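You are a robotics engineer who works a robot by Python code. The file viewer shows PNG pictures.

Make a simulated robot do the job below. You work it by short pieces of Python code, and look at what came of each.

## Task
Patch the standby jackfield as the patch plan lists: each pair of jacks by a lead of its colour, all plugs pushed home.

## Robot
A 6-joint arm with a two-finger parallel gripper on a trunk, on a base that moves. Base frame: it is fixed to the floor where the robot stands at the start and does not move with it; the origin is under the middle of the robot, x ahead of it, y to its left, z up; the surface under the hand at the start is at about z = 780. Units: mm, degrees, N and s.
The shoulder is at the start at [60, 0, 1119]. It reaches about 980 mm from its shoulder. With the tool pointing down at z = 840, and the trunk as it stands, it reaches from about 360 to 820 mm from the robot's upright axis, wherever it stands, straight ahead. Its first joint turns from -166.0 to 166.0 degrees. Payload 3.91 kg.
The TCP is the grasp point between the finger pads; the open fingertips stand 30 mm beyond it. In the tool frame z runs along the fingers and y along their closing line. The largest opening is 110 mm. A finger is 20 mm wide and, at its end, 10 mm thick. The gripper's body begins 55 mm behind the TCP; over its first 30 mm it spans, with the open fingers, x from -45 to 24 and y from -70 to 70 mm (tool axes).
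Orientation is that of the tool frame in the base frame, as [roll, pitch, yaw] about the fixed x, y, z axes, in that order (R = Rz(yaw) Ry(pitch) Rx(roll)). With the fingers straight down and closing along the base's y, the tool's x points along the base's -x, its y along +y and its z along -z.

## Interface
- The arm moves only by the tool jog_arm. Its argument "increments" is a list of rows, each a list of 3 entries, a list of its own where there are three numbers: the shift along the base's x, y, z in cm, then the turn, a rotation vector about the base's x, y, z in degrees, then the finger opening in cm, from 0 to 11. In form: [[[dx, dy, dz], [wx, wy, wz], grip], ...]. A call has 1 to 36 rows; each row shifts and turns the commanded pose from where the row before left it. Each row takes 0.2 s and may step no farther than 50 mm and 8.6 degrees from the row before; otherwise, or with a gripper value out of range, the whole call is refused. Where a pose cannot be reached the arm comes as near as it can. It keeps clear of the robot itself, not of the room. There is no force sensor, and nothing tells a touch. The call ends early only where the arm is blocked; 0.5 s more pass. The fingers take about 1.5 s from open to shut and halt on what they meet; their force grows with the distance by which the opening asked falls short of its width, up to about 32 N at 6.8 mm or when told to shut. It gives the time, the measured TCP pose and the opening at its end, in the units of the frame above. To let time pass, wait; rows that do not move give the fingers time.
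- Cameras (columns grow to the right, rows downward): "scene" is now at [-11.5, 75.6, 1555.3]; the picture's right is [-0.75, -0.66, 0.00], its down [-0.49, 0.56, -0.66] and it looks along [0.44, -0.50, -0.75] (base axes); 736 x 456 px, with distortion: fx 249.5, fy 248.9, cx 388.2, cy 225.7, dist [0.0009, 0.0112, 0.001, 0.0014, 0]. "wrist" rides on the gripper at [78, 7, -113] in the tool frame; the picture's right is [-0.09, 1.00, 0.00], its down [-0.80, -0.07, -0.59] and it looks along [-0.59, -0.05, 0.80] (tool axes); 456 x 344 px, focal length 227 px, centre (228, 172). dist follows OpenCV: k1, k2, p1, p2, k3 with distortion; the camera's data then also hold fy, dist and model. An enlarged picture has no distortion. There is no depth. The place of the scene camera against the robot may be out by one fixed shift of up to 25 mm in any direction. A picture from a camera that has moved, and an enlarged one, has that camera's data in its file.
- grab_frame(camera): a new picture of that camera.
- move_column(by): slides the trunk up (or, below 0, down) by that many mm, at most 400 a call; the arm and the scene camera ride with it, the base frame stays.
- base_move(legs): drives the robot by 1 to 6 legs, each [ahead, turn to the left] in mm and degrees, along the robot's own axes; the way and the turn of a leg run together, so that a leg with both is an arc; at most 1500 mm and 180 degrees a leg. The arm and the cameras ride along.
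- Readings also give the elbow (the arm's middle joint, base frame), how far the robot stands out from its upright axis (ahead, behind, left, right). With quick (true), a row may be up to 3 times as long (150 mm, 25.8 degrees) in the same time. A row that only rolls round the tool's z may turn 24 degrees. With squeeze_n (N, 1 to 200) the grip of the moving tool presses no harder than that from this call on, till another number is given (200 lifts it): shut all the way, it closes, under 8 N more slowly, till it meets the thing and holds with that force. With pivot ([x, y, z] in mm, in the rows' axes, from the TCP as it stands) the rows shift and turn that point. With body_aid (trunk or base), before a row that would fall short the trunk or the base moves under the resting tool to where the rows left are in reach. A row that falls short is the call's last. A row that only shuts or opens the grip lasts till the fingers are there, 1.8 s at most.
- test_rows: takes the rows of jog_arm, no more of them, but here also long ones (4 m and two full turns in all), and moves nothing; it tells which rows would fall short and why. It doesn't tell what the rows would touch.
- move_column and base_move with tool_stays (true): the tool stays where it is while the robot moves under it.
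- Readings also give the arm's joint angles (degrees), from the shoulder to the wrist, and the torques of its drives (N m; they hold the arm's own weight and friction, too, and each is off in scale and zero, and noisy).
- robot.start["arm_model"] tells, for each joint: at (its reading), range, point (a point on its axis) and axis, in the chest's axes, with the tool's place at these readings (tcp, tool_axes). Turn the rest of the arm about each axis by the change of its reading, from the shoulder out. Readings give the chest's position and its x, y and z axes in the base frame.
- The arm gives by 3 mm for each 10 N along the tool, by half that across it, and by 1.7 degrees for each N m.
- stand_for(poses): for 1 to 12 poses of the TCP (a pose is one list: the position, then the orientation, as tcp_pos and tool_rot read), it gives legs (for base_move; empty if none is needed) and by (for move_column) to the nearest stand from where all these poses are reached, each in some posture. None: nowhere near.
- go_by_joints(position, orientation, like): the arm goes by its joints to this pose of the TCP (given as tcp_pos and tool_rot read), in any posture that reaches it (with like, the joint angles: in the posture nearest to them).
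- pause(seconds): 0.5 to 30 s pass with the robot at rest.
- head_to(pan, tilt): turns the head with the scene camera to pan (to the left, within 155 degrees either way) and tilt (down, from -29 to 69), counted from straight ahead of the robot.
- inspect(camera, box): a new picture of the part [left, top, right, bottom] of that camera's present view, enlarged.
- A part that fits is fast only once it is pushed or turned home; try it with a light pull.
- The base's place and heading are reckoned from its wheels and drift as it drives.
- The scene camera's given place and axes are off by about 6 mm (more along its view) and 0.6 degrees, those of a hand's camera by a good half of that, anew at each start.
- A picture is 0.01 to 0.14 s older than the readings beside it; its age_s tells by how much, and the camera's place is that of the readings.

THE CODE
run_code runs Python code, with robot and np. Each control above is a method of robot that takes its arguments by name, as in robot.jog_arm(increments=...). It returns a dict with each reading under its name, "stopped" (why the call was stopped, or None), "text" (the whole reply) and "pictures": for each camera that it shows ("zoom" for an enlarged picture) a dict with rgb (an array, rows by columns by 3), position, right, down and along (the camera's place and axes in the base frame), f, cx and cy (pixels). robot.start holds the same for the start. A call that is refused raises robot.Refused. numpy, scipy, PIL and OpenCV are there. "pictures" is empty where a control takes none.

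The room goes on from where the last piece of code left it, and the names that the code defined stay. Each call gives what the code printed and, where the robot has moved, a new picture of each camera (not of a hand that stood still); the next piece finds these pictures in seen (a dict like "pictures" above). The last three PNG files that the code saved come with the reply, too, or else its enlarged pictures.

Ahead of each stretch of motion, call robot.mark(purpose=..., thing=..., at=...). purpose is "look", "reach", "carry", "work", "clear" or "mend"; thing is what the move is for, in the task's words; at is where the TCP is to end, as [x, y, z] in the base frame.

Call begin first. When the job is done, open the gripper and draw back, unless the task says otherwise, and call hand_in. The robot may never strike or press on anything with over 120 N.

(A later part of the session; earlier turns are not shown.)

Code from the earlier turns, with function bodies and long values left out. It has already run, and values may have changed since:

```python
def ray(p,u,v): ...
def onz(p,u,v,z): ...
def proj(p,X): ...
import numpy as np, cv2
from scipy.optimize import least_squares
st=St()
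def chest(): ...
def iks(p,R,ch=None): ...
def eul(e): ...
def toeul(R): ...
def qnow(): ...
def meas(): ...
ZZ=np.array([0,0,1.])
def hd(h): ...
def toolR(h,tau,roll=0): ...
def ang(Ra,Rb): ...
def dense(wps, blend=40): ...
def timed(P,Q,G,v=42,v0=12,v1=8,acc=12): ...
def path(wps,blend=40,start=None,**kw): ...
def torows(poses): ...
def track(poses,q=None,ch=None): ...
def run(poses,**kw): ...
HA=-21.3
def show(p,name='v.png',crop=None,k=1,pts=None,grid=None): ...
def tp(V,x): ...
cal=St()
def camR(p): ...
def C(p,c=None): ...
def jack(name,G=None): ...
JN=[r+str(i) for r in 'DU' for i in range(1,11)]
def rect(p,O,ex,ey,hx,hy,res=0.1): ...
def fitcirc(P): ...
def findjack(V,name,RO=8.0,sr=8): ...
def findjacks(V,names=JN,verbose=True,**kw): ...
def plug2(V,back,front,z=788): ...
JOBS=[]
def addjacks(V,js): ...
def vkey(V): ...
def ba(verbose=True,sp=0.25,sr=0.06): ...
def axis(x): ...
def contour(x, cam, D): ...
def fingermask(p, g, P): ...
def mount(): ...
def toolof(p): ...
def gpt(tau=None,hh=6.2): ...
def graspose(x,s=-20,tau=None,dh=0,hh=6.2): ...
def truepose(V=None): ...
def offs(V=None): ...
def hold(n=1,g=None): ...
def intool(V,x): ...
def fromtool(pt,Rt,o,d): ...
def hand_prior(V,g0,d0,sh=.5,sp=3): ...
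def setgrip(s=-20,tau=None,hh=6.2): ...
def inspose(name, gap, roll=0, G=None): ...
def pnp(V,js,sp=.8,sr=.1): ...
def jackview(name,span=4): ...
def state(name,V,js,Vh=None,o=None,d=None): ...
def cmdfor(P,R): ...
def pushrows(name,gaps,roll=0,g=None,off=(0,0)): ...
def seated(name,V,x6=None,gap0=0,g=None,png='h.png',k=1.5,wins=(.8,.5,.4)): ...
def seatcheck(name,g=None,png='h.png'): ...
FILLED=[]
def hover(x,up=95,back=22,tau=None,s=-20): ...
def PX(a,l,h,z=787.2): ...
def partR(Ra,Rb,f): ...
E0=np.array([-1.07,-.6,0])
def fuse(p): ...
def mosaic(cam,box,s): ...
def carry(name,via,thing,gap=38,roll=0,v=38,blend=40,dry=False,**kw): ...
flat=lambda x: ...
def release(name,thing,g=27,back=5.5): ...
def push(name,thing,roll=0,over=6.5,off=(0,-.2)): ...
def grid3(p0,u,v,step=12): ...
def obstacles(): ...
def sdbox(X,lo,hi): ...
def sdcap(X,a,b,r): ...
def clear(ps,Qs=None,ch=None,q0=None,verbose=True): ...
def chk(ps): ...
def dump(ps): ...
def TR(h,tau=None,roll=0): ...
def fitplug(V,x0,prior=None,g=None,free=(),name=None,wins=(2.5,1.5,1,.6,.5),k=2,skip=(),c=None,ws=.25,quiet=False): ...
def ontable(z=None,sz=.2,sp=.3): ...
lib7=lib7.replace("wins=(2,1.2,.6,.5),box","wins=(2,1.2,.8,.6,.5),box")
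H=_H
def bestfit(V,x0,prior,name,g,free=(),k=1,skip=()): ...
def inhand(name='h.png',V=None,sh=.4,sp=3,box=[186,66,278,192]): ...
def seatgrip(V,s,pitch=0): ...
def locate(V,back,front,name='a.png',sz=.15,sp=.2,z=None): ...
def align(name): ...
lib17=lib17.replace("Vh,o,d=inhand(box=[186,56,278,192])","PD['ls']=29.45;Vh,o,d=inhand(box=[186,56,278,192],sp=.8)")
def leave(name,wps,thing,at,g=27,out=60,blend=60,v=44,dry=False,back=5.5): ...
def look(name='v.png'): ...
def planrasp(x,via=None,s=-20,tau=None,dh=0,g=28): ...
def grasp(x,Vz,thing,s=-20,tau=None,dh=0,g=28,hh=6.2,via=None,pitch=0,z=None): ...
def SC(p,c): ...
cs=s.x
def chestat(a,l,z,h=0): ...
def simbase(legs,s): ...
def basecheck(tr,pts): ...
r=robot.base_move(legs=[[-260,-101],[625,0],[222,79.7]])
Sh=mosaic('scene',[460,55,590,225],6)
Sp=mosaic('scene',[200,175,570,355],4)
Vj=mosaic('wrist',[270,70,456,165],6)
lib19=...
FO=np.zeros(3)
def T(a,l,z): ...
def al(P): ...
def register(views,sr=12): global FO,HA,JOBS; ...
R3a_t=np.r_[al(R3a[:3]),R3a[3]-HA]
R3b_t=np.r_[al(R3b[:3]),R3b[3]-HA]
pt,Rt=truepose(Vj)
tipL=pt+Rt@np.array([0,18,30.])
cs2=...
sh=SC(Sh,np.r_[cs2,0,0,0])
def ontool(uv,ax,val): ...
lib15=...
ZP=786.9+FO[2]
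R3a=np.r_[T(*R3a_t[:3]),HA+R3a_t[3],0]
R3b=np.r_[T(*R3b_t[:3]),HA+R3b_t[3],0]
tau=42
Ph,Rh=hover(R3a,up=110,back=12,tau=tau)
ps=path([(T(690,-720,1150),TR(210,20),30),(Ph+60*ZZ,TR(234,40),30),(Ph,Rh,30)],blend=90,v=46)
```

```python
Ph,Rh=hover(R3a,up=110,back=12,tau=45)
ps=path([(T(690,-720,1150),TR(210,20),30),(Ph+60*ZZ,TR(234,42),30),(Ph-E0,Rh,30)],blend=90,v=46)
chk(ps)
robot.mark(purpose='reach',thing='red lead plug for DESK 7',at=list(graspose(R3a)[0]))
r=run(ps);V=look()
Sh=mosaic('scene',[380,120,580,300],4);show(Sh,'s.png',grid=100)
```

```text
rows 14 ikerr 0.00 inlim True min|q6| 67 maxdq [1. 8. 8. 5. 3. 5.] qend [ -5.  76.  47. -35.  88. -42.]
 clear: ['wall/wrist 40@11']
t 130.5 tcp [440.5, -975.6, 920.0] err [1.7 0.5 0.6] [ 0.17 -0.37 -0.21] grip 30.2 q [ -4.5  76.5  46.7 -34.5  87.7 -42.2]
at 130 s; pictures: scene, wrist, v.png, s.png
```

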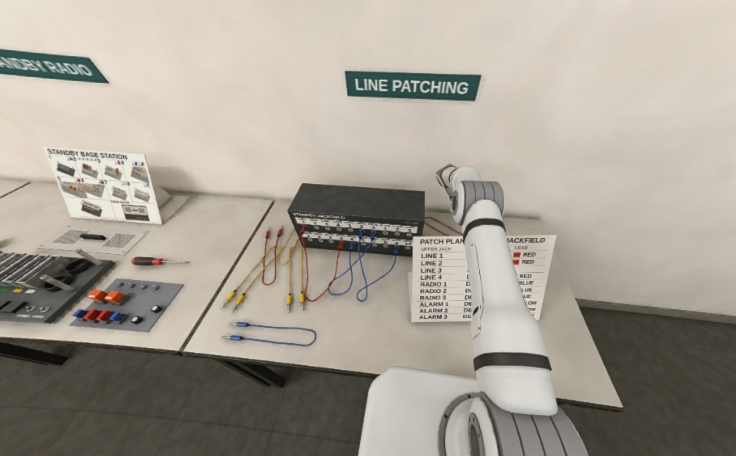

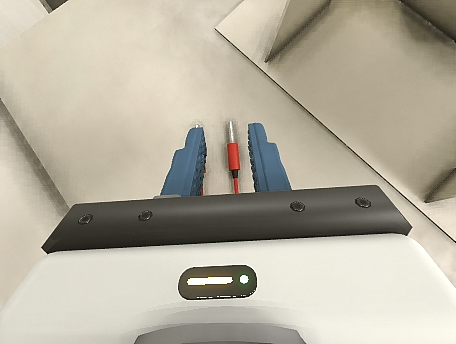

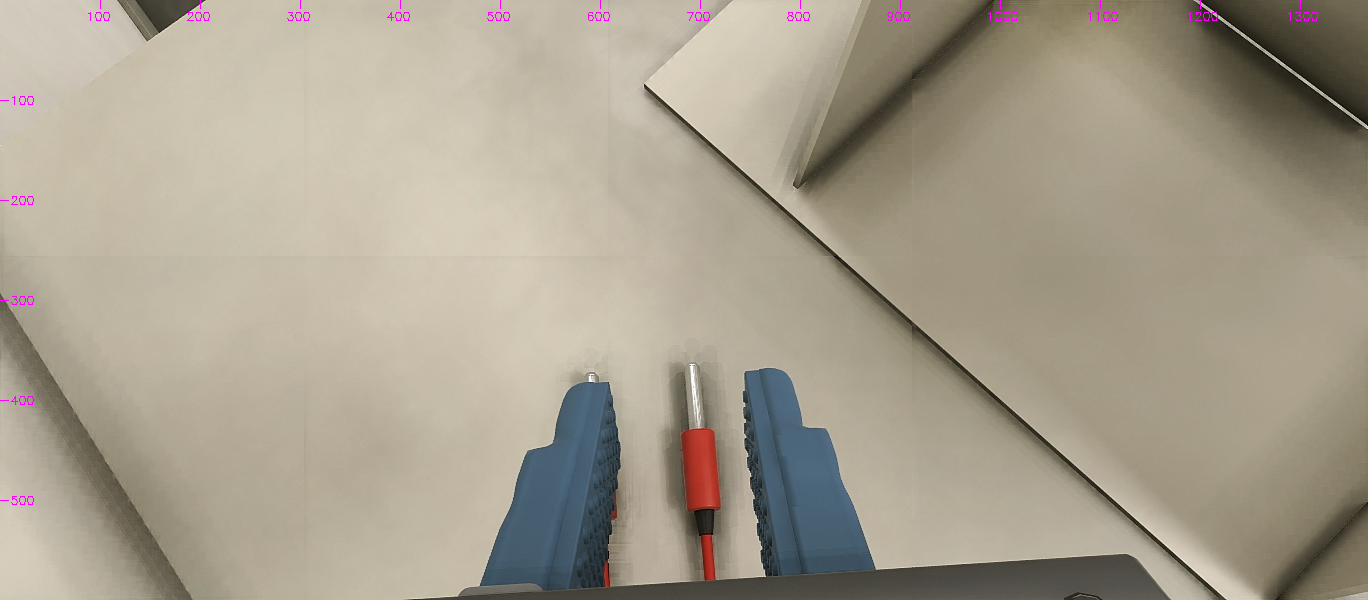

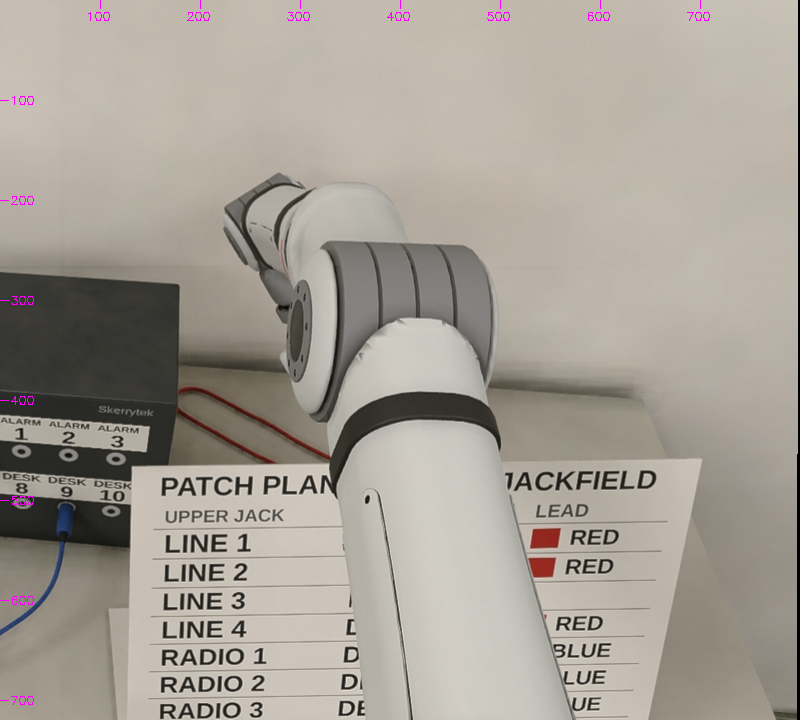

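```python
lib15=lib15.replace("fore=sdcap(X,w,w-370*axs[3],48).min()","fore=sdcap(X,w,w-370*axs[3],48).min(),elbow=min(sdcap(X,pts[2]-25*axs[2],pts[2]+25*axs[2],68).min(),sdcap(X,pts[1],pts[2],55).min())")
open('lib15.py','w').write(lib15);exec(lib15)
print('struts',np.round(al(onz(C(V),797,186,783))),np.round(al(onz(C(V),1270,598,783))),'foot corner',np.round(al(onz(C(V),645,88,782))))
x,Vz=locate(V,(704,508),(697,431))
ps=planrasp(x)
if min(v for v,k,i in clear(ps,verbose=False) if k[0] in('card','box'))>18:
    grasp(x,Vz,'red lead plug for DESK 7')
    P,R=inspose('D7',38)
    via=[(st.p+110*ZZ,TR(238)),(T(715,-665,1075),TR(270)),(T(640,-520,1090),TR(310)),(T(560,-400,1030),TR(345)),(P-75*hd(HA)+40*ZZ-15*hd(HA+90),TR(358))]
    ps=carry('D7',via,'',dry=True,blend=70,v=46)
```

```text
struts [ 637. -844.  783.] [ 605. -597.  783.] foot corner [ 659. -924.  782.]
plug [ 737.86 -782.67  786.82] head -122.51 pitch 0.01 [] good 91/92
rows 7 ikerr 0.00 inlim True min|q6| 84 maxdq [0. 3. 2. 0. 1. 0.] qend [ -4.  89.  37. -36.  84. -41.]
 clear: ['box/wrist 24@3', 'box/fore 29@3', 'card/fore 33@6', 'table/body 36@6', 'wall/wrist 42@0']
rows 7 ikerr 0.00 inlim True min|q6| 84 maxdq [0. 3. 2. 0. 1. 0.] qend [ -4.  89.  38. -36.  84. -41.]
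 clear: ['box/wrist 24@3', 'box/fore 29@3', 'card/fore 33@6', 'table/body 36@6', 'wall/wrist 42@0']
t 132.9 tcp [428.0, -980.5, 808.5] err [-0.6  0.3 -1.3] [-0.05 -0.25 -0.28] grip 12.1 q [ -4.1  89.1  38.2 -35.7  84.1 -40.8]
plug [ 736.04 -782.12  786.31] head -122.64 pitch 0.07 [29.06] good 67/68
 in hand [ 8.57  0.01 38.89] [0.7  0.   0.71] grip point [-5.52  0.   24.69] plug z 786.7 ls 29.06
rows 24 ikerr 0.00 inlim True min|q6| 38 maxdq [ 3.  7.  8. 14.  4. 12.] qend [ -41.   57.  115. -134.   39.   -9.]
 clear: ['box/wrist 26@1', 'box/fore 31@1', 'plugs/body 42@23', 'card/fore 42@0', 'box/finger 43@23', 'plugs/finger 43@23']
[ 720.1  -808.55  798.02] [ 832.66 -631.86  963.29] [ -4.  87.  40. -36.  84. -41.]
[ 720.19 -808.58  819.4 ] [ 832.32 -631.86  984.94] [ -4.  84.  43. -36.  84. -41.]
[ 720.26 -808.03  852.41] [ 830.9  -630.75 1018.34] [ -4.  79.  48. -36.  84. -41.]
[ 719.62 -801.57  896.24] [ 820.55 -618.92 1062.54] [ -5.  73.  56. -37.  82. -42.]
[ 718.44 -789.02  937.8 ] [ 801.34 -597.67 1104.29] [ -7.  65.  64. -39.  79. -43.]
[ 717.08 -770.87  975.9 ] [ 774.41 -570.39 1142.41] [-10.  58.  72. -42.  76. -46.]
[ 715.79 -750.88 1011.77] [ 745.83 -544.54 1178.29] [-12.  52.  79. -44.  73. -48.]
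[ 713.28 -728.02 1038.15] [ 715.51 -519.52 1204.67] [-15.  47.  85. -47.  70. -50.]
[ 709.22 -702.05 1053.7 ] [ 683.6  -495.11 1220.21] [-18.  43.  91. -50.  66. -51.]
[ 703.53 -673.07 1058.97] [ 650.52 -471.41 1225.48] [-21.  39.  96. -53.  62. -52.]
[ 697.21 -642.56 1061.85] [ 617.75 -449.78 1228.36] [-25.  37. 101. -56.  59. -52.]
[ 690.41 -611.01 1064.51] [ 585.93 -430.56 1231.02] [-28.  34. 105. -59.  55. -52.]
[ 682.3  -578.84 1063.39] [ 554.67 -413.95 1229.9 ] [-31.  32. 109. -63.  52. -51.]
[ 672.49 -546.24 1057.2 ] [ 524.   -399.86 1223.72] [-34.  31. 113. -67.  48. -50.]
[ 660.9  -513.32 1046.01] [ 494.19 -388.07 1212.52] [-38.  31. 117. -73.  45. -47.]
[ 648.01 -479.89 1032.86] [ 466.07 -378.02 1199.37] [-41.  31. 120. -80.  42. -43.]
[ 634.09 -447.07 1016.4 ] [ 440.18 -370.4  1182.91] [-44.  32. 123. -88.  39. -38.]
[ 619.12 -419.64  984.7 ] [ 416.81 -369.2  1151.21] [ -46.   35.  125. -100.   38.  -29.]
[ 607.16 -405.36  942.75] [ 400.85 -375.08 1109.27] [ -47.   40.  127. -114.   38.  -17.]
[ 607.05 -395.83  898.52] [ 398.97 -380.71 1064.89] [ -46.   46.  126. -125.   41.   -9.]
[ 623.01 -385.37  861.78] [ 414.18 -381.4  1027.86] [ -45.   52.  123. -132.   42.   -5.]
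[ 645.95 -378.03  845.15] [ 436.83 -377.63 1010.91] [ -43.   55.  118. -133.   41.   -7.]
[ 662.67 -376.44  840.9 ] [ 453.49 -376.7  1006.58] [ -42.   56.  116. -134.   39.   -8.]
[ 668.5  -376.44  840.43] [ 459.33 -376.69 1006.12] [ -41.   57.  115. -134.   39.   -9.]
at 133 s; pictures: scene, wrist, a.png, h.png
```

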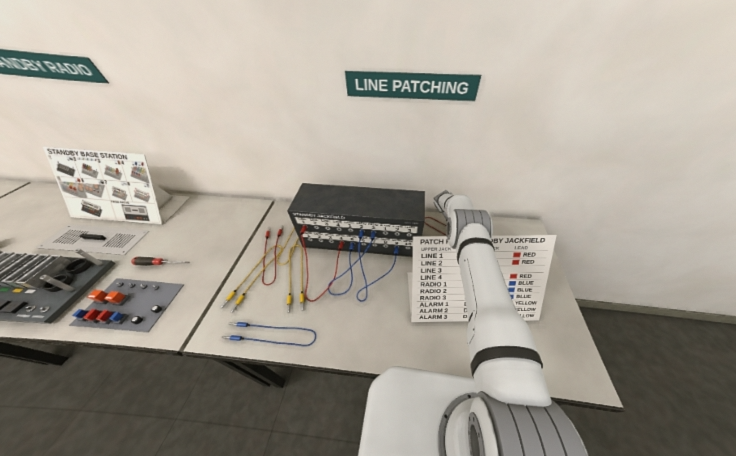

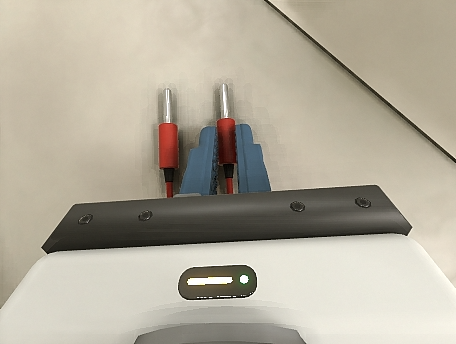

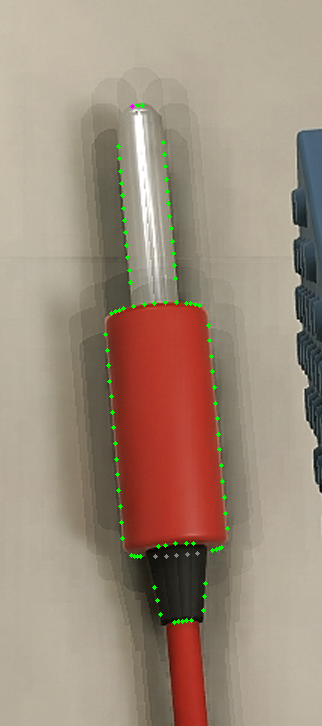

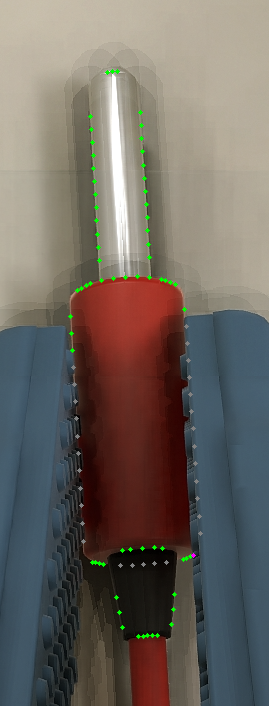

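```python
via=[(st.p+110*ZZ,TR(238)),(T(712,-668,1065),TR(270)),(T(640,-525,1070),TR(310)),(T(570,-420,1000),TR(345)),(P-60*hd(HA)+28*ZZ-18*hd(HA+90),TR(358))]
P,R=inspose('D7',38)
ps=carry('D7',via,'',dry=True,blend=70,v=46) if 0 else None
Pc=P-E0;test=path(via+[(Pc-25*hd(cal.G[3])+2*ZZ,R),(Pc,R)],blend=70,v=46,v0=10,v1=6);o=clear(test)
if min(v for v,k,i in o if k[0] in('card','box'))>18:
    carry('D7',via,'red plug to DESK 7',blend=70,v=46)
    tip=align('D7');show(H.Vh,'b.png');V=look()
```

```text
clear: ['box/wrist 26@1', 'box/fore 31@1', 'card/body 32@12', 'card/finger 39@14', 'plugs/body 42@22', 'card/fore 43@0', 'plugs/finger 43@18', 'box/finger 43@22']
rows 23 ikerr 0.00 inlim True min|q6| 38 maxdq [ 3.  7.  9. 13.  4. 10.] qend [ -41.   57.  115. -134.   39.   -9.]
 clear: ['box/wrist 26@1', 'box/fore 31@1', 'card/body 32@12', 'card/finger 39@14', 'plugs/body 42@22', 'card/fore 43@0', 'plugs/finger 43@18', 'box/finger 43@22']
t 137.8 tcp [430.3, -572.6, 859.8] err [ 2.6  1.5 -2.3] [ 0.4  -0.13 -0.12] grip 12.1 q [ -41.2   56.9  114.6 -134.4   39.    -8. ]
plug [ 640.57 -373.49  838.  ] head -0.19 pitch 1.06 [] good 63/68
 in hand: front [ 8.87 -0.02 39.06] tilt 45.87 yaw 0.15 change of tip [ 0.71  0.05 -0.23]
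 pnp n 4 shift [-0.92 -4.02  1.84] turn [0.   0.04 0.09] rms 0.08
 jacks ['D6', 'D7', 'D8', 'D10']
 tip vs jack (in,left,up) [-6.08 -0.46 -0.05] front [-36.08  -0.28  -0.6 ] axis yaw -0.35 pitch 1.05 true-cmd [ 0.82 -1.28 -0.67] [ 0.4   0.04 -0.2 ]
at 138 s; pictures: scene, wrist, h.png, b.png, v.png
```

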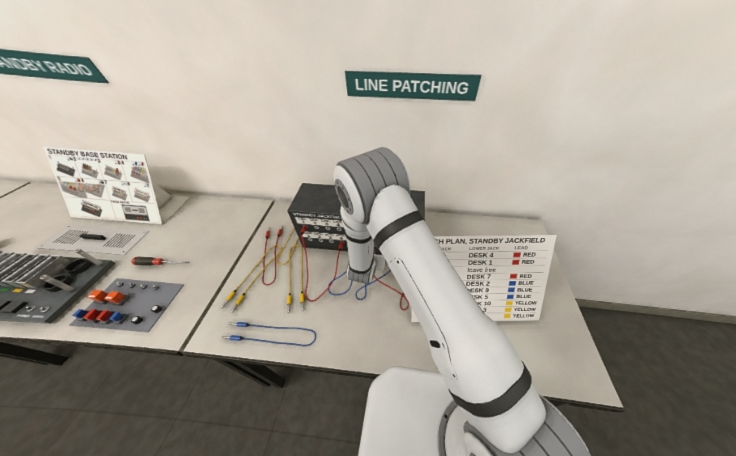

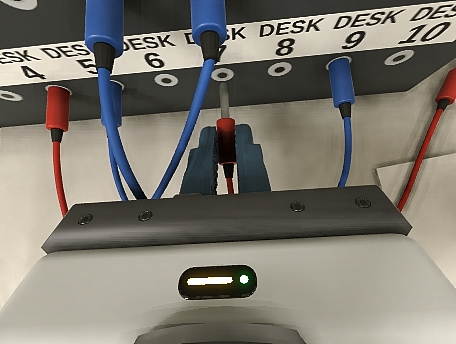

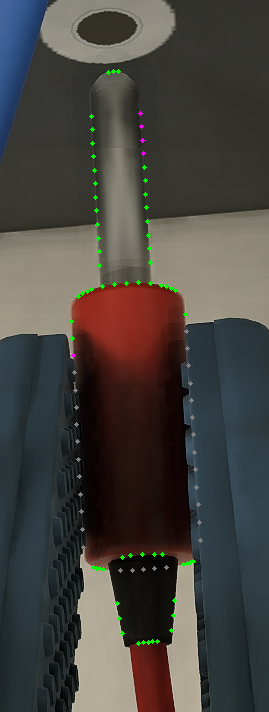

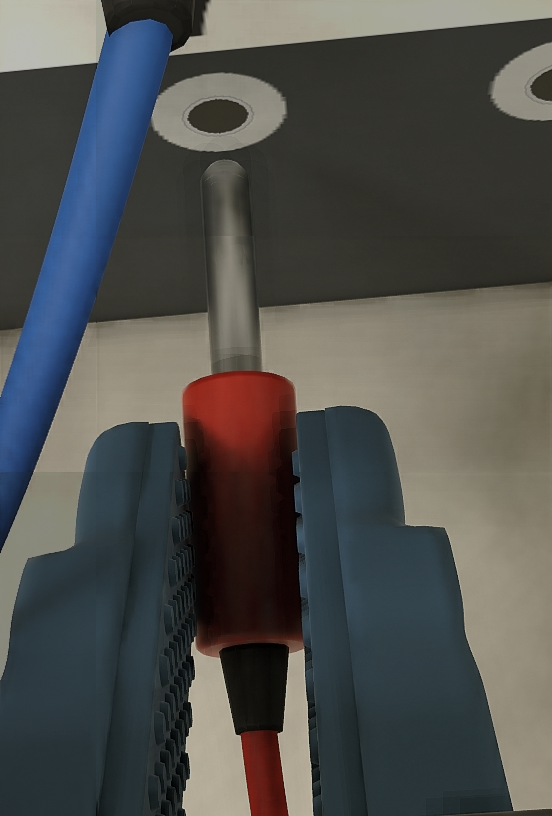

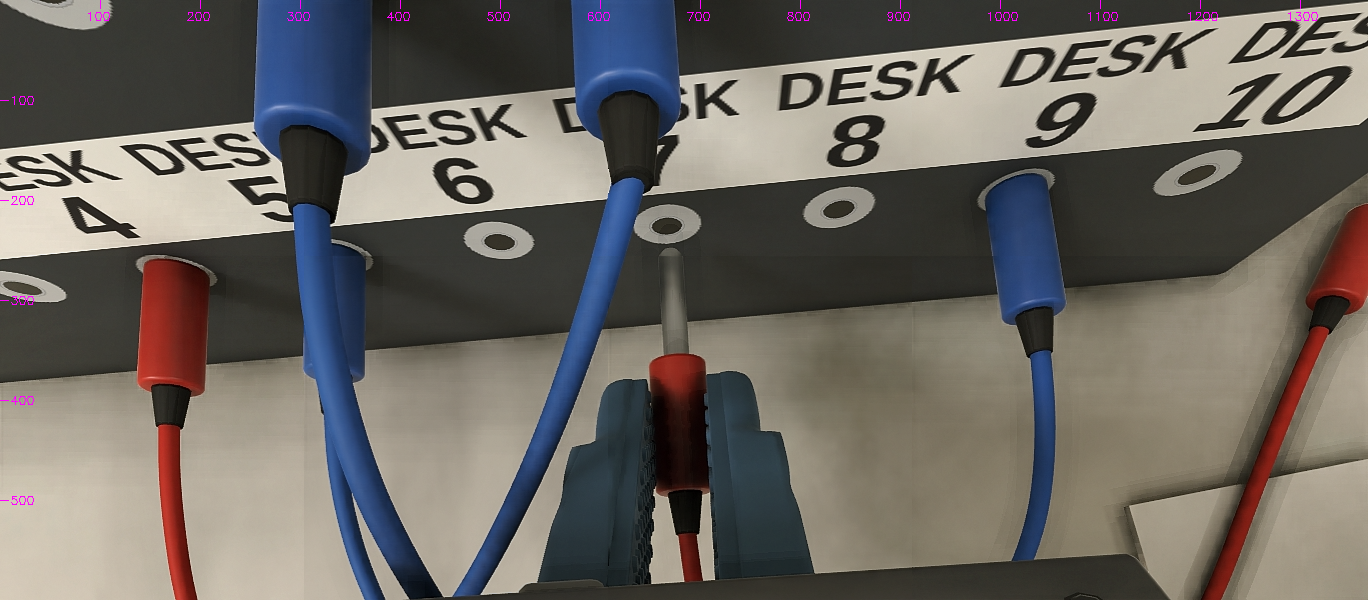

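```python
Vc=mosaic('wrist',[380,40,456,200],6);show(Vc,'c.png',grid=50)
print('second plug rear',al(onz(C(V),1320,330,ZP)),al(onz(C(V),1336,300,ZP)),al(onz(C(V),1213,598,783)))
V=push('D7','push red plug into DESK 7')
S=mosaic('scene',[290,170,450,330],6);show(S,'s.png',grid=100)
```

```text
second plug rear [ 653.97 -568.43  786.9 ] [ 663.14 -574.9   786.9 ] [ 575.08 -526.27  782.62]
t 140.2 tcp [462.8, -586.8, 862.5] err [-5.   2.7 -0.6] [0.31 0.7  0.37] grip 12.1 q [ -38.1   57.5  109.1 -132.6   33.4  -14.8]
 pnp n 3 shift [-0.9  -3.27  0.86] turn [-0.06  0.01  0.07] rms 0.30
plug [ 674.88 -377.29  840.44] head 0.96 pitch 0.55 [] good 28/45
  D7 gap 0.85 left/up [0.09 0.01]
  true-cmd [-6.38 -1.68 -0.17] torques [5.39, -25.55, 0.45, -9.59, -0.16, 2.85, -0.02]
at 141 s; pictures: scene, wrist, c.png, h.png, s.png
```

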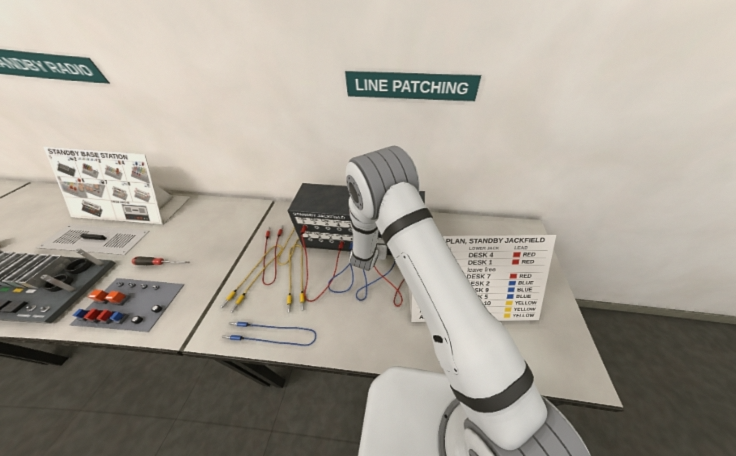

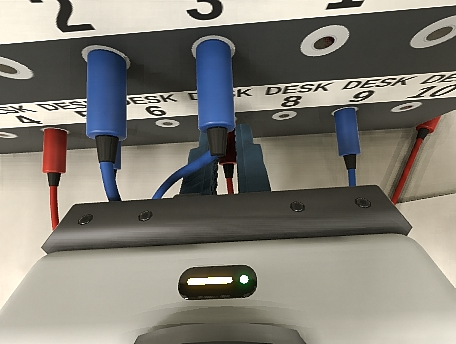

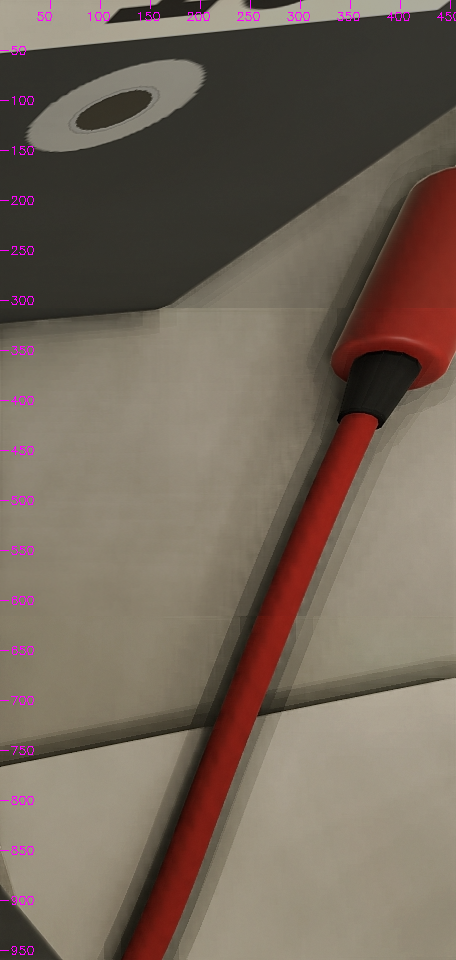

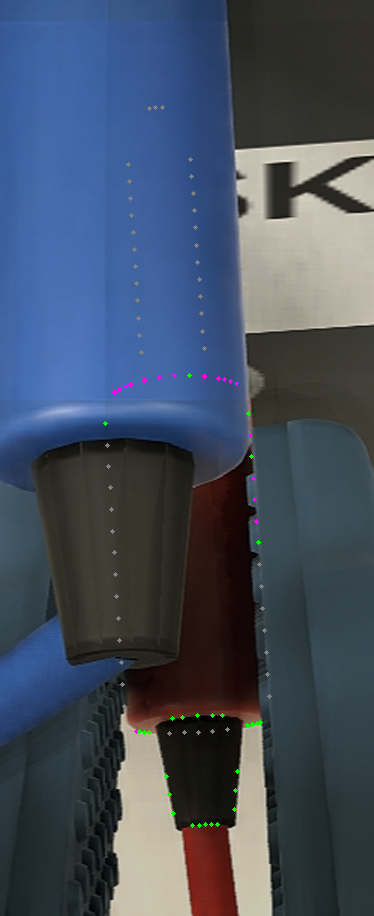

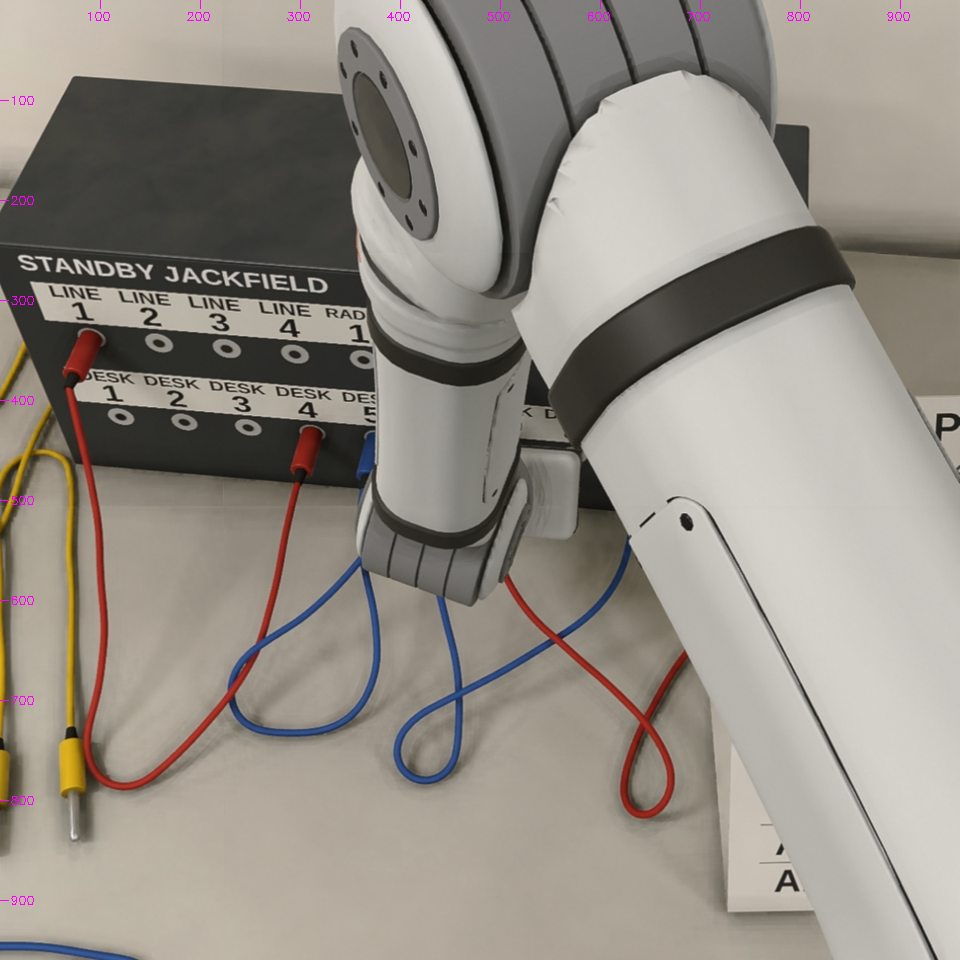

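```python
lib7=lib7.replace("def pnp(V,js,sp=.8,sr=.1)","def pnp(V,js,sp=2.,sr=.15)");_H=H;exec(lib7);H=_H;exec(lib17)
Vw=mosaic('wrist',[0,0,456,195],6)
js=findjacks(Vw,[n for n in JN if n not in FILLED and n!='D7'],RO=8.45,sr=7)
x6=pnp(Vw,js);state('D7',Vw,js)
for n in ('D4','D9','U6','U7'): seated(n,Vw,x6,gap0=-.5,png=None)
x=fitplug(Vw,np.r_[jack('D7'),cal.G[3],0],lambda x:[(hd(cal.G[3]+90)@(x[:3]-jack('D7')))/.3,(x[2]-jack('D7')[2])/.15,(x[3]-cal.G[3])/1.,x[4]/.5],g=12.1,skip=(0,1,3,5),c=cal.c+x6,wins=(1.5,.8,.5),name='h.png');print('gap',(jack('D7')-x[:3])@hd(cal.G[3]))
state('D7',H.Va,H.js)
```

```text
D6 ok off [-2.28 -2.84] ro 8.34 1.00 inner [-0.22  0.87] 3.65 1.00 sc 0.91
D8 ok off [-4.24 -3.43] ro 8.34 1.00 inner [0.18 0.89] 3.62 1.00 sc 0.91
D10 ok off [-6.92 -4.01] ro 8.32 1.00 inner [0.67 0.9 ] 3.61 1.00 sc 0.88
U8 ok off [-4.19 -1.21] ro 8.43 1.00 inner [0.21 0.52] 3.64 1.00 sc 0.92
U9 -- off [-5.38 -1.35] ro 8.34 0.69 inner [0.52 0.52] 3.64 1.00 sc 0.59
 pnp n 4 shift [-0.76 -3.24  0.89] turn [-0.11  0.01  0.13] rms 0.09
 pnp n 4 shift [-0.76 -3.24  0.89] turn [-0.11  0.01  0.13] rms 0.09
 jacks ['D6', 'D8', 'D10', 'U8']
 tip vs jack (in,left,up) [29.07 -0.04 -0.4 ] front [-0.93 -0.26 -0.07] axis yaw 0.42 pitch -0.63 true-cmd [-6.36 -1.66 -0.17] [0.06 0.67 0.21]
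plug [ 676.04 -248.47  840.4 ] head -0.68 pitch 0.84 [] good 65/65
  D4 gap -0.45 left/up [ 0.12 -0.03]
plug [ 676.34 -463.31  840.32] head 0.61 pitch 0.96 [] good 65/65
  D9 gap -0.52 left/up [-0.08 -0.12]
plug [ 676.22 -334.6   918.32] head -0.70 pitch 1.79 [] good 52/65
  U6 gap -0.54 left/up [-0.15  0.01]
plug [ 676.47 -377.36  918.15] head -0.13 pitch 1.33 [] good 56/65
  U7 gap -0.75 left/up [ 0.02 -0.17]
plug [ 674.82 -377.56  840.47] head 0.60 pitch 0.18 [] good 24/24
gap 0.9006945866966604
 pnp n 4 shift [-0.95 -4.05  1.86] turn [0.01 0.03 0.09] rms 0.05
 jacks ['D6', 'D7', 'D8', 'D10']
 tip vs jack (in,left,up) [-6.1  -0.46 -0.02] front [-36.09  -0.28  -0.58] axis yaw -0.35 pitch 1.06 true-cmd [-42.17  -1.55  -1.68] [ 0.82 -1.02 -0.55]
at 141 s; pictures: h.png
```

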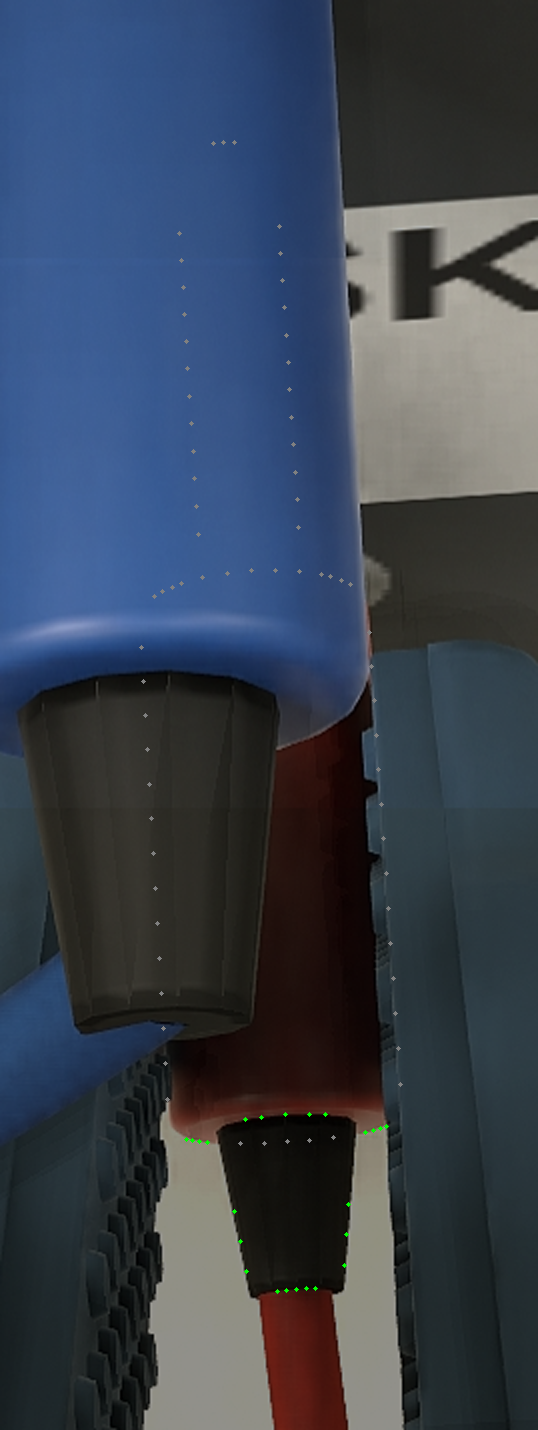

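```python
lib20=r'''
def seatcheck(name,png='h.png',others=()):
    V=mosaic('wrist',[0,0,456,195],5)
    js=findjacks(V,[n for n in JN if n not in FILLED and n!=name],RO=8.45,sr=7,verbose=False)
    x6=pnp(V,js);J=jack(name);a=hd(cal.G[3]);l=hd(cal.G[3]+90)
    pr=lambda x:[(l@(x[:3]-J))/.3,(x[2]-J[2])/.15,(x[3]-cal.G[3])/1.,x[4]/.5]
    hid=name[0]=='D' and 'U'+name[1:] in FILLED
    x=fitplug(V,np.r_[J+.3*a,cal.G[3],0],pr,g=st.r['grip_width'],skip=(0,1,3,5) if hid else (1,5),c=cal.c+x6,wins=(1.5,.8,.5) if hid else (.8,.5,.4),name=png,k=1.3)
    gap=(J-x[:3])@a
    Rt,pt=toolof(C(V,cal.c+x6));print(' ',name,'GAP %.2f'%gap,'by hand %.2f'%((J-pt-Rt@H.o)@a),[j['name'] for j in js],'true-cmd',al(pt-st.p),'torques',st.r['joint torques'])
    for n in others: seated(n,V,x6,gap0=-.5,png=None)
    st.seat=gap
    return V
'''
open('lib20.py','w').write(lib20);exec(lib20)
r=run([(st.p+2.5*hd(cal.G[3]),st.R,0)])
V=seatcheck('D7')
```

```text
t 141.1 tcp [464.8, -587.5, 862.6] err [-5.4  2.9 -0.5] [0.31 0.7  0.37] grip 12.1 q [ -38.    57.6  108.8 -132.5   33.2  -15.1]
 pnp n 4 shift [-1.47 -2.97  1.02] turn [-0.07  0.02  0.13] rms 0.07
plug [ 675.96 -377.55  840.45] head 0.54 pitch 0.09 [] good 24/24
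  D7 GAP -0.23 by hand -0.21 ['D6', 'D8', 'D10', 'U8'] true-cmd [-7.7  -1.63 -0.14] torques [5.62, -25.79, 0.31, -9.83, -0.31, 3.26, 0.08]
at 141 s; pictures: scene, wrist, h.png
```

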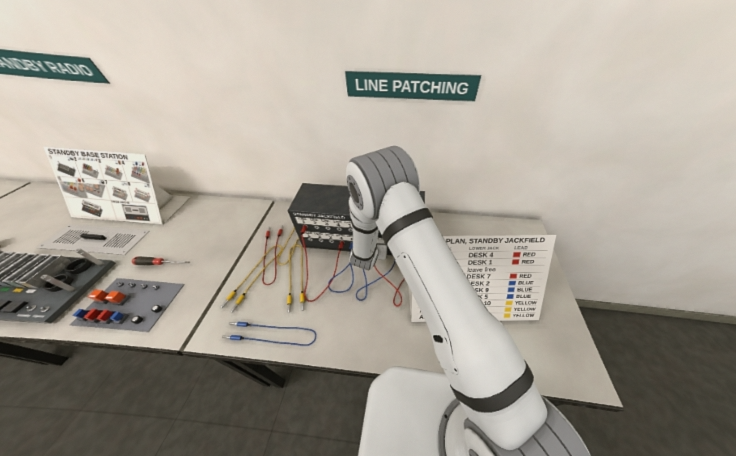

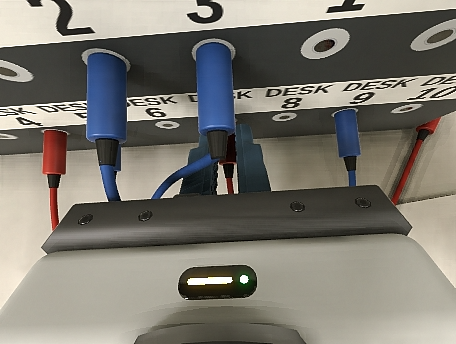

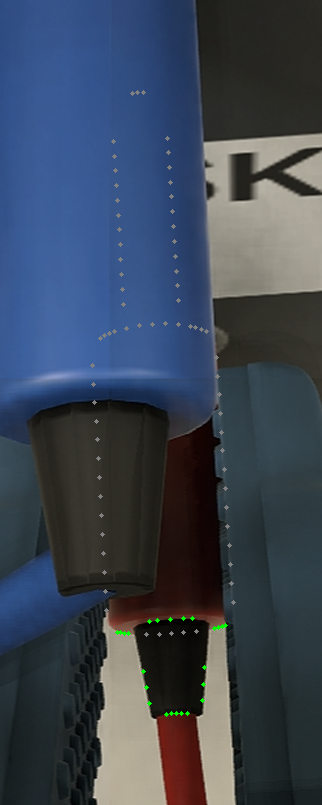

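```python
r=run([(st.p+1.5*hd(cal.G[3]),st.R,0)])
V=seatcheck('D7')
x2,Vz2=None,None
Vc=mosaic('wrist',[385,100,456,210],6);show(Vc,'c.png',grid=50)
```

```text
t 141.3 tcp [464.9, -587.5, 862.5] err [-6.7  3.5 -0.6] [0.31 0.7  0.37] grip 12.1 q [ -38.    57.7  108.7 -132.5   33.2  -15.1]
 pnp n 4 shift [-1.39 -3.02  1.04] turn [-0.07  0.02  0.13] rms 0.07
plug [ 676.19 -377.53  840.45] head 0.58 pitch 0.14 [] good 24/24
  D7 GAP -0.47 by hand -0.44 ['D6', 'D8', 'D10', 'U8'] true-cmd [-8.98 -1.63 -0.17] torques [7.05, -25.13, 0.19, -10.89, -0.21, 3.16, -0.02]
at 141 s; pictures: scene, wrist, h.png, c.png
```

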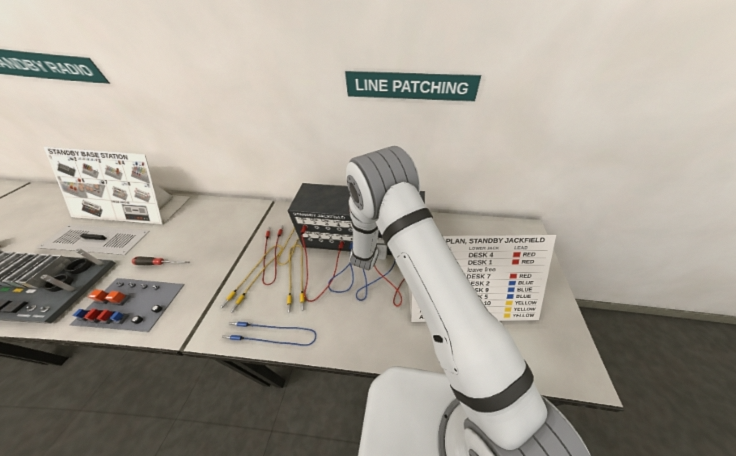

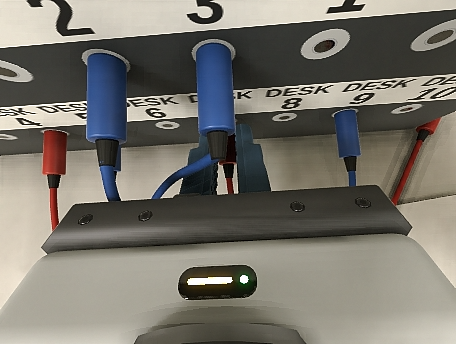

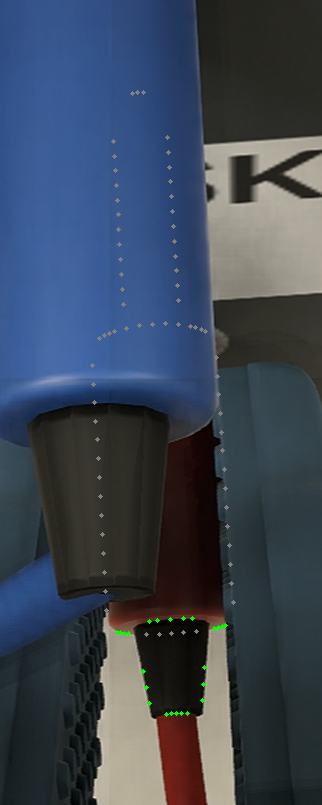

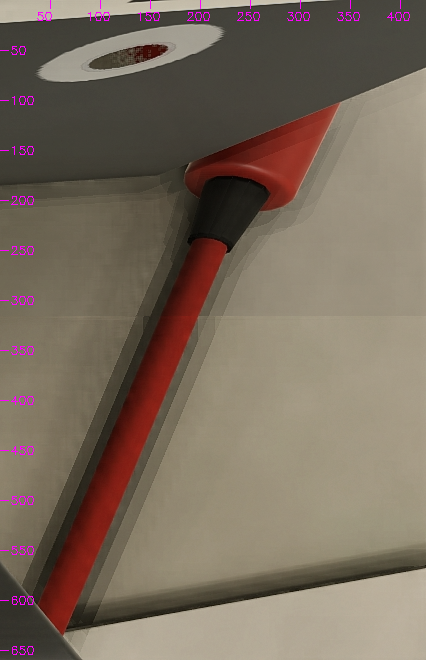

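```python
FILLED.append('D7')
def screg(Ss,c0=None):
    obs=[]
    for Z in Ss:
        Z['cam']='scene'
        for j in findjacks(SC(Z,c0) if c0 is not None else Z,[n for n in JN if n not in FILLED],RO=8.4,sr=15,verbose=False): obs.append((Z,jack(j['name'])+0.3*hd(HA),j['uv']))
    c1=cs if c0 is None else c0
    s=least_squares(lambda c:np.r_[np.ravel([proj(SC(p,c),X)-uv for p,X,uv in obs])/.5,(c[:3]-c1[:3])/6,(c[3:]-c1[3:])/.3],c1,loss='soft_l1');print('screg',len(obs),s.x,s.fun[:-6].std()*.5);return s.x
csR=screg([S,Sp],cs)
s_=SC(S,csR)
for uv in [(686,655),(660,690),(643,725),(628,765),(626,800),(645,815),(672,785),(650,725),(570,645),(510,585),(425,780),(400,745),(300,733),(120,787)]: print(uv,np.round(al(onz(s_,*uv,783))))
best=[]
for (a_,l_) in ((560,-518),(535,-505),(510,-493)):
    for h in (-28,-40,-52):
        for tau in (30,45):
            for roll in (0,-12):
                R=TR(h,tau,roll);P=T(a_,l_,784)-R@gpt(tau,3)
                sol=[q for q in iks(P,R) if q[4]>0]
                o=clear([(P+u*ZZ,R,24) for u in (0,30,60)],q0=sol[0],verbose=False)
                best.append((round(o[0][0]),o[0][1],a_,h,tau,roll,np.round(sol[0])))
for b in sorted(best,key=lambda b:-b[0])[:16]:print(b)
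```

```text
screg 19 [ 8.88 -2.08 -8.55  0.07 -0.11 -0.12] 0.11464809743059162
(686, 655) [ 572. -503.  783.]
(660, 690) [ 546. -488.  783.]
(643, 725) [ 521. -480.  783.]
(628, 765) [ 495. -473.  783.]
(626, 800) [ 473. -474.  783.]
(645, 815) [ 465. -486.  783.]
(672, 785) [ 485. -500.  783.]
(650, 725) [ 522. -484.  783.]
(570, 645) [ 571. -430.  783.]
(510, 585) [ 611. -386.  783.]
(425, 780) [ 473. -356.  783.]
(400, 745) [ 493. -337.  783.]
(300, 733) [ 494. -276.  783.]
(120, 787) [ 449. -180.  783.]
(27, ('card', 'finger'), 510, -52, 45, 0, array([-46.,  64., 115., -82.,  45.,  -1.]))
(24, ('table', 'body'), 535, -52, 45, -12, array([-43.,  65., 107., -69.,  48., -26.]))
(24, ('card', 'finger'), 510, -40, 45, 0, array([-46.,  63., 121., -99.,  45.,   6.]))
(24, ('table', 'body'), 510, -40, 45, -12, array([-47.,  64., 115., -82.,  46., -18.]))
(24, ('table', 'body'), 510, -52, 45, -12, array([-46.,  65., 109., -67.,  48., -24.]))
(22, ('card', 'body'), 510, -28, 45, -12, array([-47.,  64., 120., -99.,  47., -11.]))
(16, ('card', 'body'), 535, -40, 45, -12, array([-43.,  64., 113., -84.,  46., -20.]))
(15, ('card', 'cam'), 535, -52, 45, 0, array([-43.,  64., 114., -84.,  45.,  -3.]))
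(14, ('card', 'cam'), 510, -40, 30, -12, array([-40.,  60., 115., -74.,  33., -33.]))
(12, ('card', 'body'), 510, -28, 45, 0, array([ -45.,   63.,  126., -116.,   48.,   12.]))
(10, ('card', 'body'), 560, -52, 45, -12, array([-39.,  66., 105., -70.,  49., -29.]))
(10, ('card', 'body'), 510, -28, 30, -12, array([-40.,  59., 119., -91.,  32., -26.]))
(10, ('card', 'cam'), 510, -52, 30, -12, array([-39.,  60., 111., -59.,  36., -37.]))
(6, ('card', 'body'), 535, -40, 45, 0, array([ -43.,   63.,  119., -102.,   45.,    3.]))
(5, ('card', 'body'), 535, -28, 45, -12, array([ -43.,   64.,  119., -101.,   47.,  -13.]))
(3, ('card', 'body'), 535, -40, 30, -12, array([-37.,  60., 113., -74.,  33., -36.]))
at 141 s; pictures: none, as the robot has not moved
```

```python
R=TR(-42,45,-10);P=T(548,-490,784)-R@gpt(45,3)
Ph=P+70*ZZ-25*hd(HA-42)+10*hd(HA+90)
rel,s0=release('D7','',27,8.5)
ps=rel+path([(s0[0]-35*hd(HA)+22*ZZ,s0[1],28),(T(545,-410,915),partR(s0[1],R,.45),26),(Ph,R,24)],start=s0,blend=40,v=40,v0=10)
Qs=chk(ps);o=clear(ps[3:],Qs[3:]);clear([(P+u*ZZ,R,24) for u in (40,20,0)],q0=Qs[-1])
if min(v for v,k,i in o if k[0] in('card','box'))>15:
    robot.mark(purpose='mend',thing='red lead, whose second plug lies in the gap: reach for its cable',at=list(P))
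    r=run(ps);V=look()
    S=mosaic('scene',[290,170,450,330],6);show(S,'s.png',grid=100)
```

```text
rows 12 ikerr 0.00 inlim True min|q6| 34 maxdq [ 3.  3.  4. 11.  2.  4.] qend [-48.  55. 114. -72.  48. -28.]
 clear: ['plugs/finger -8@0', 'plugs/body 3@0', 'box/finger 5@1', 'box/cam 31@0']
 clear: ['plugs/finger 10@0', 'box/finger 32@0', 'plugs/body 34@0']
 clear: ['table/body 26@2', 'card/body 28@0', 'card/cam 42@0']
t 144.5 tcp [325.3, -612.0, 878.8] err [ 1.9  0.6 -0.5] [ 0.2  -0.04 -0.08] grip 24.0 q [-47.7  54.9 114.3 -72.4  48.2 -28.2]
at 145 s; pictures: scene, wrist, v.png, s.png
```

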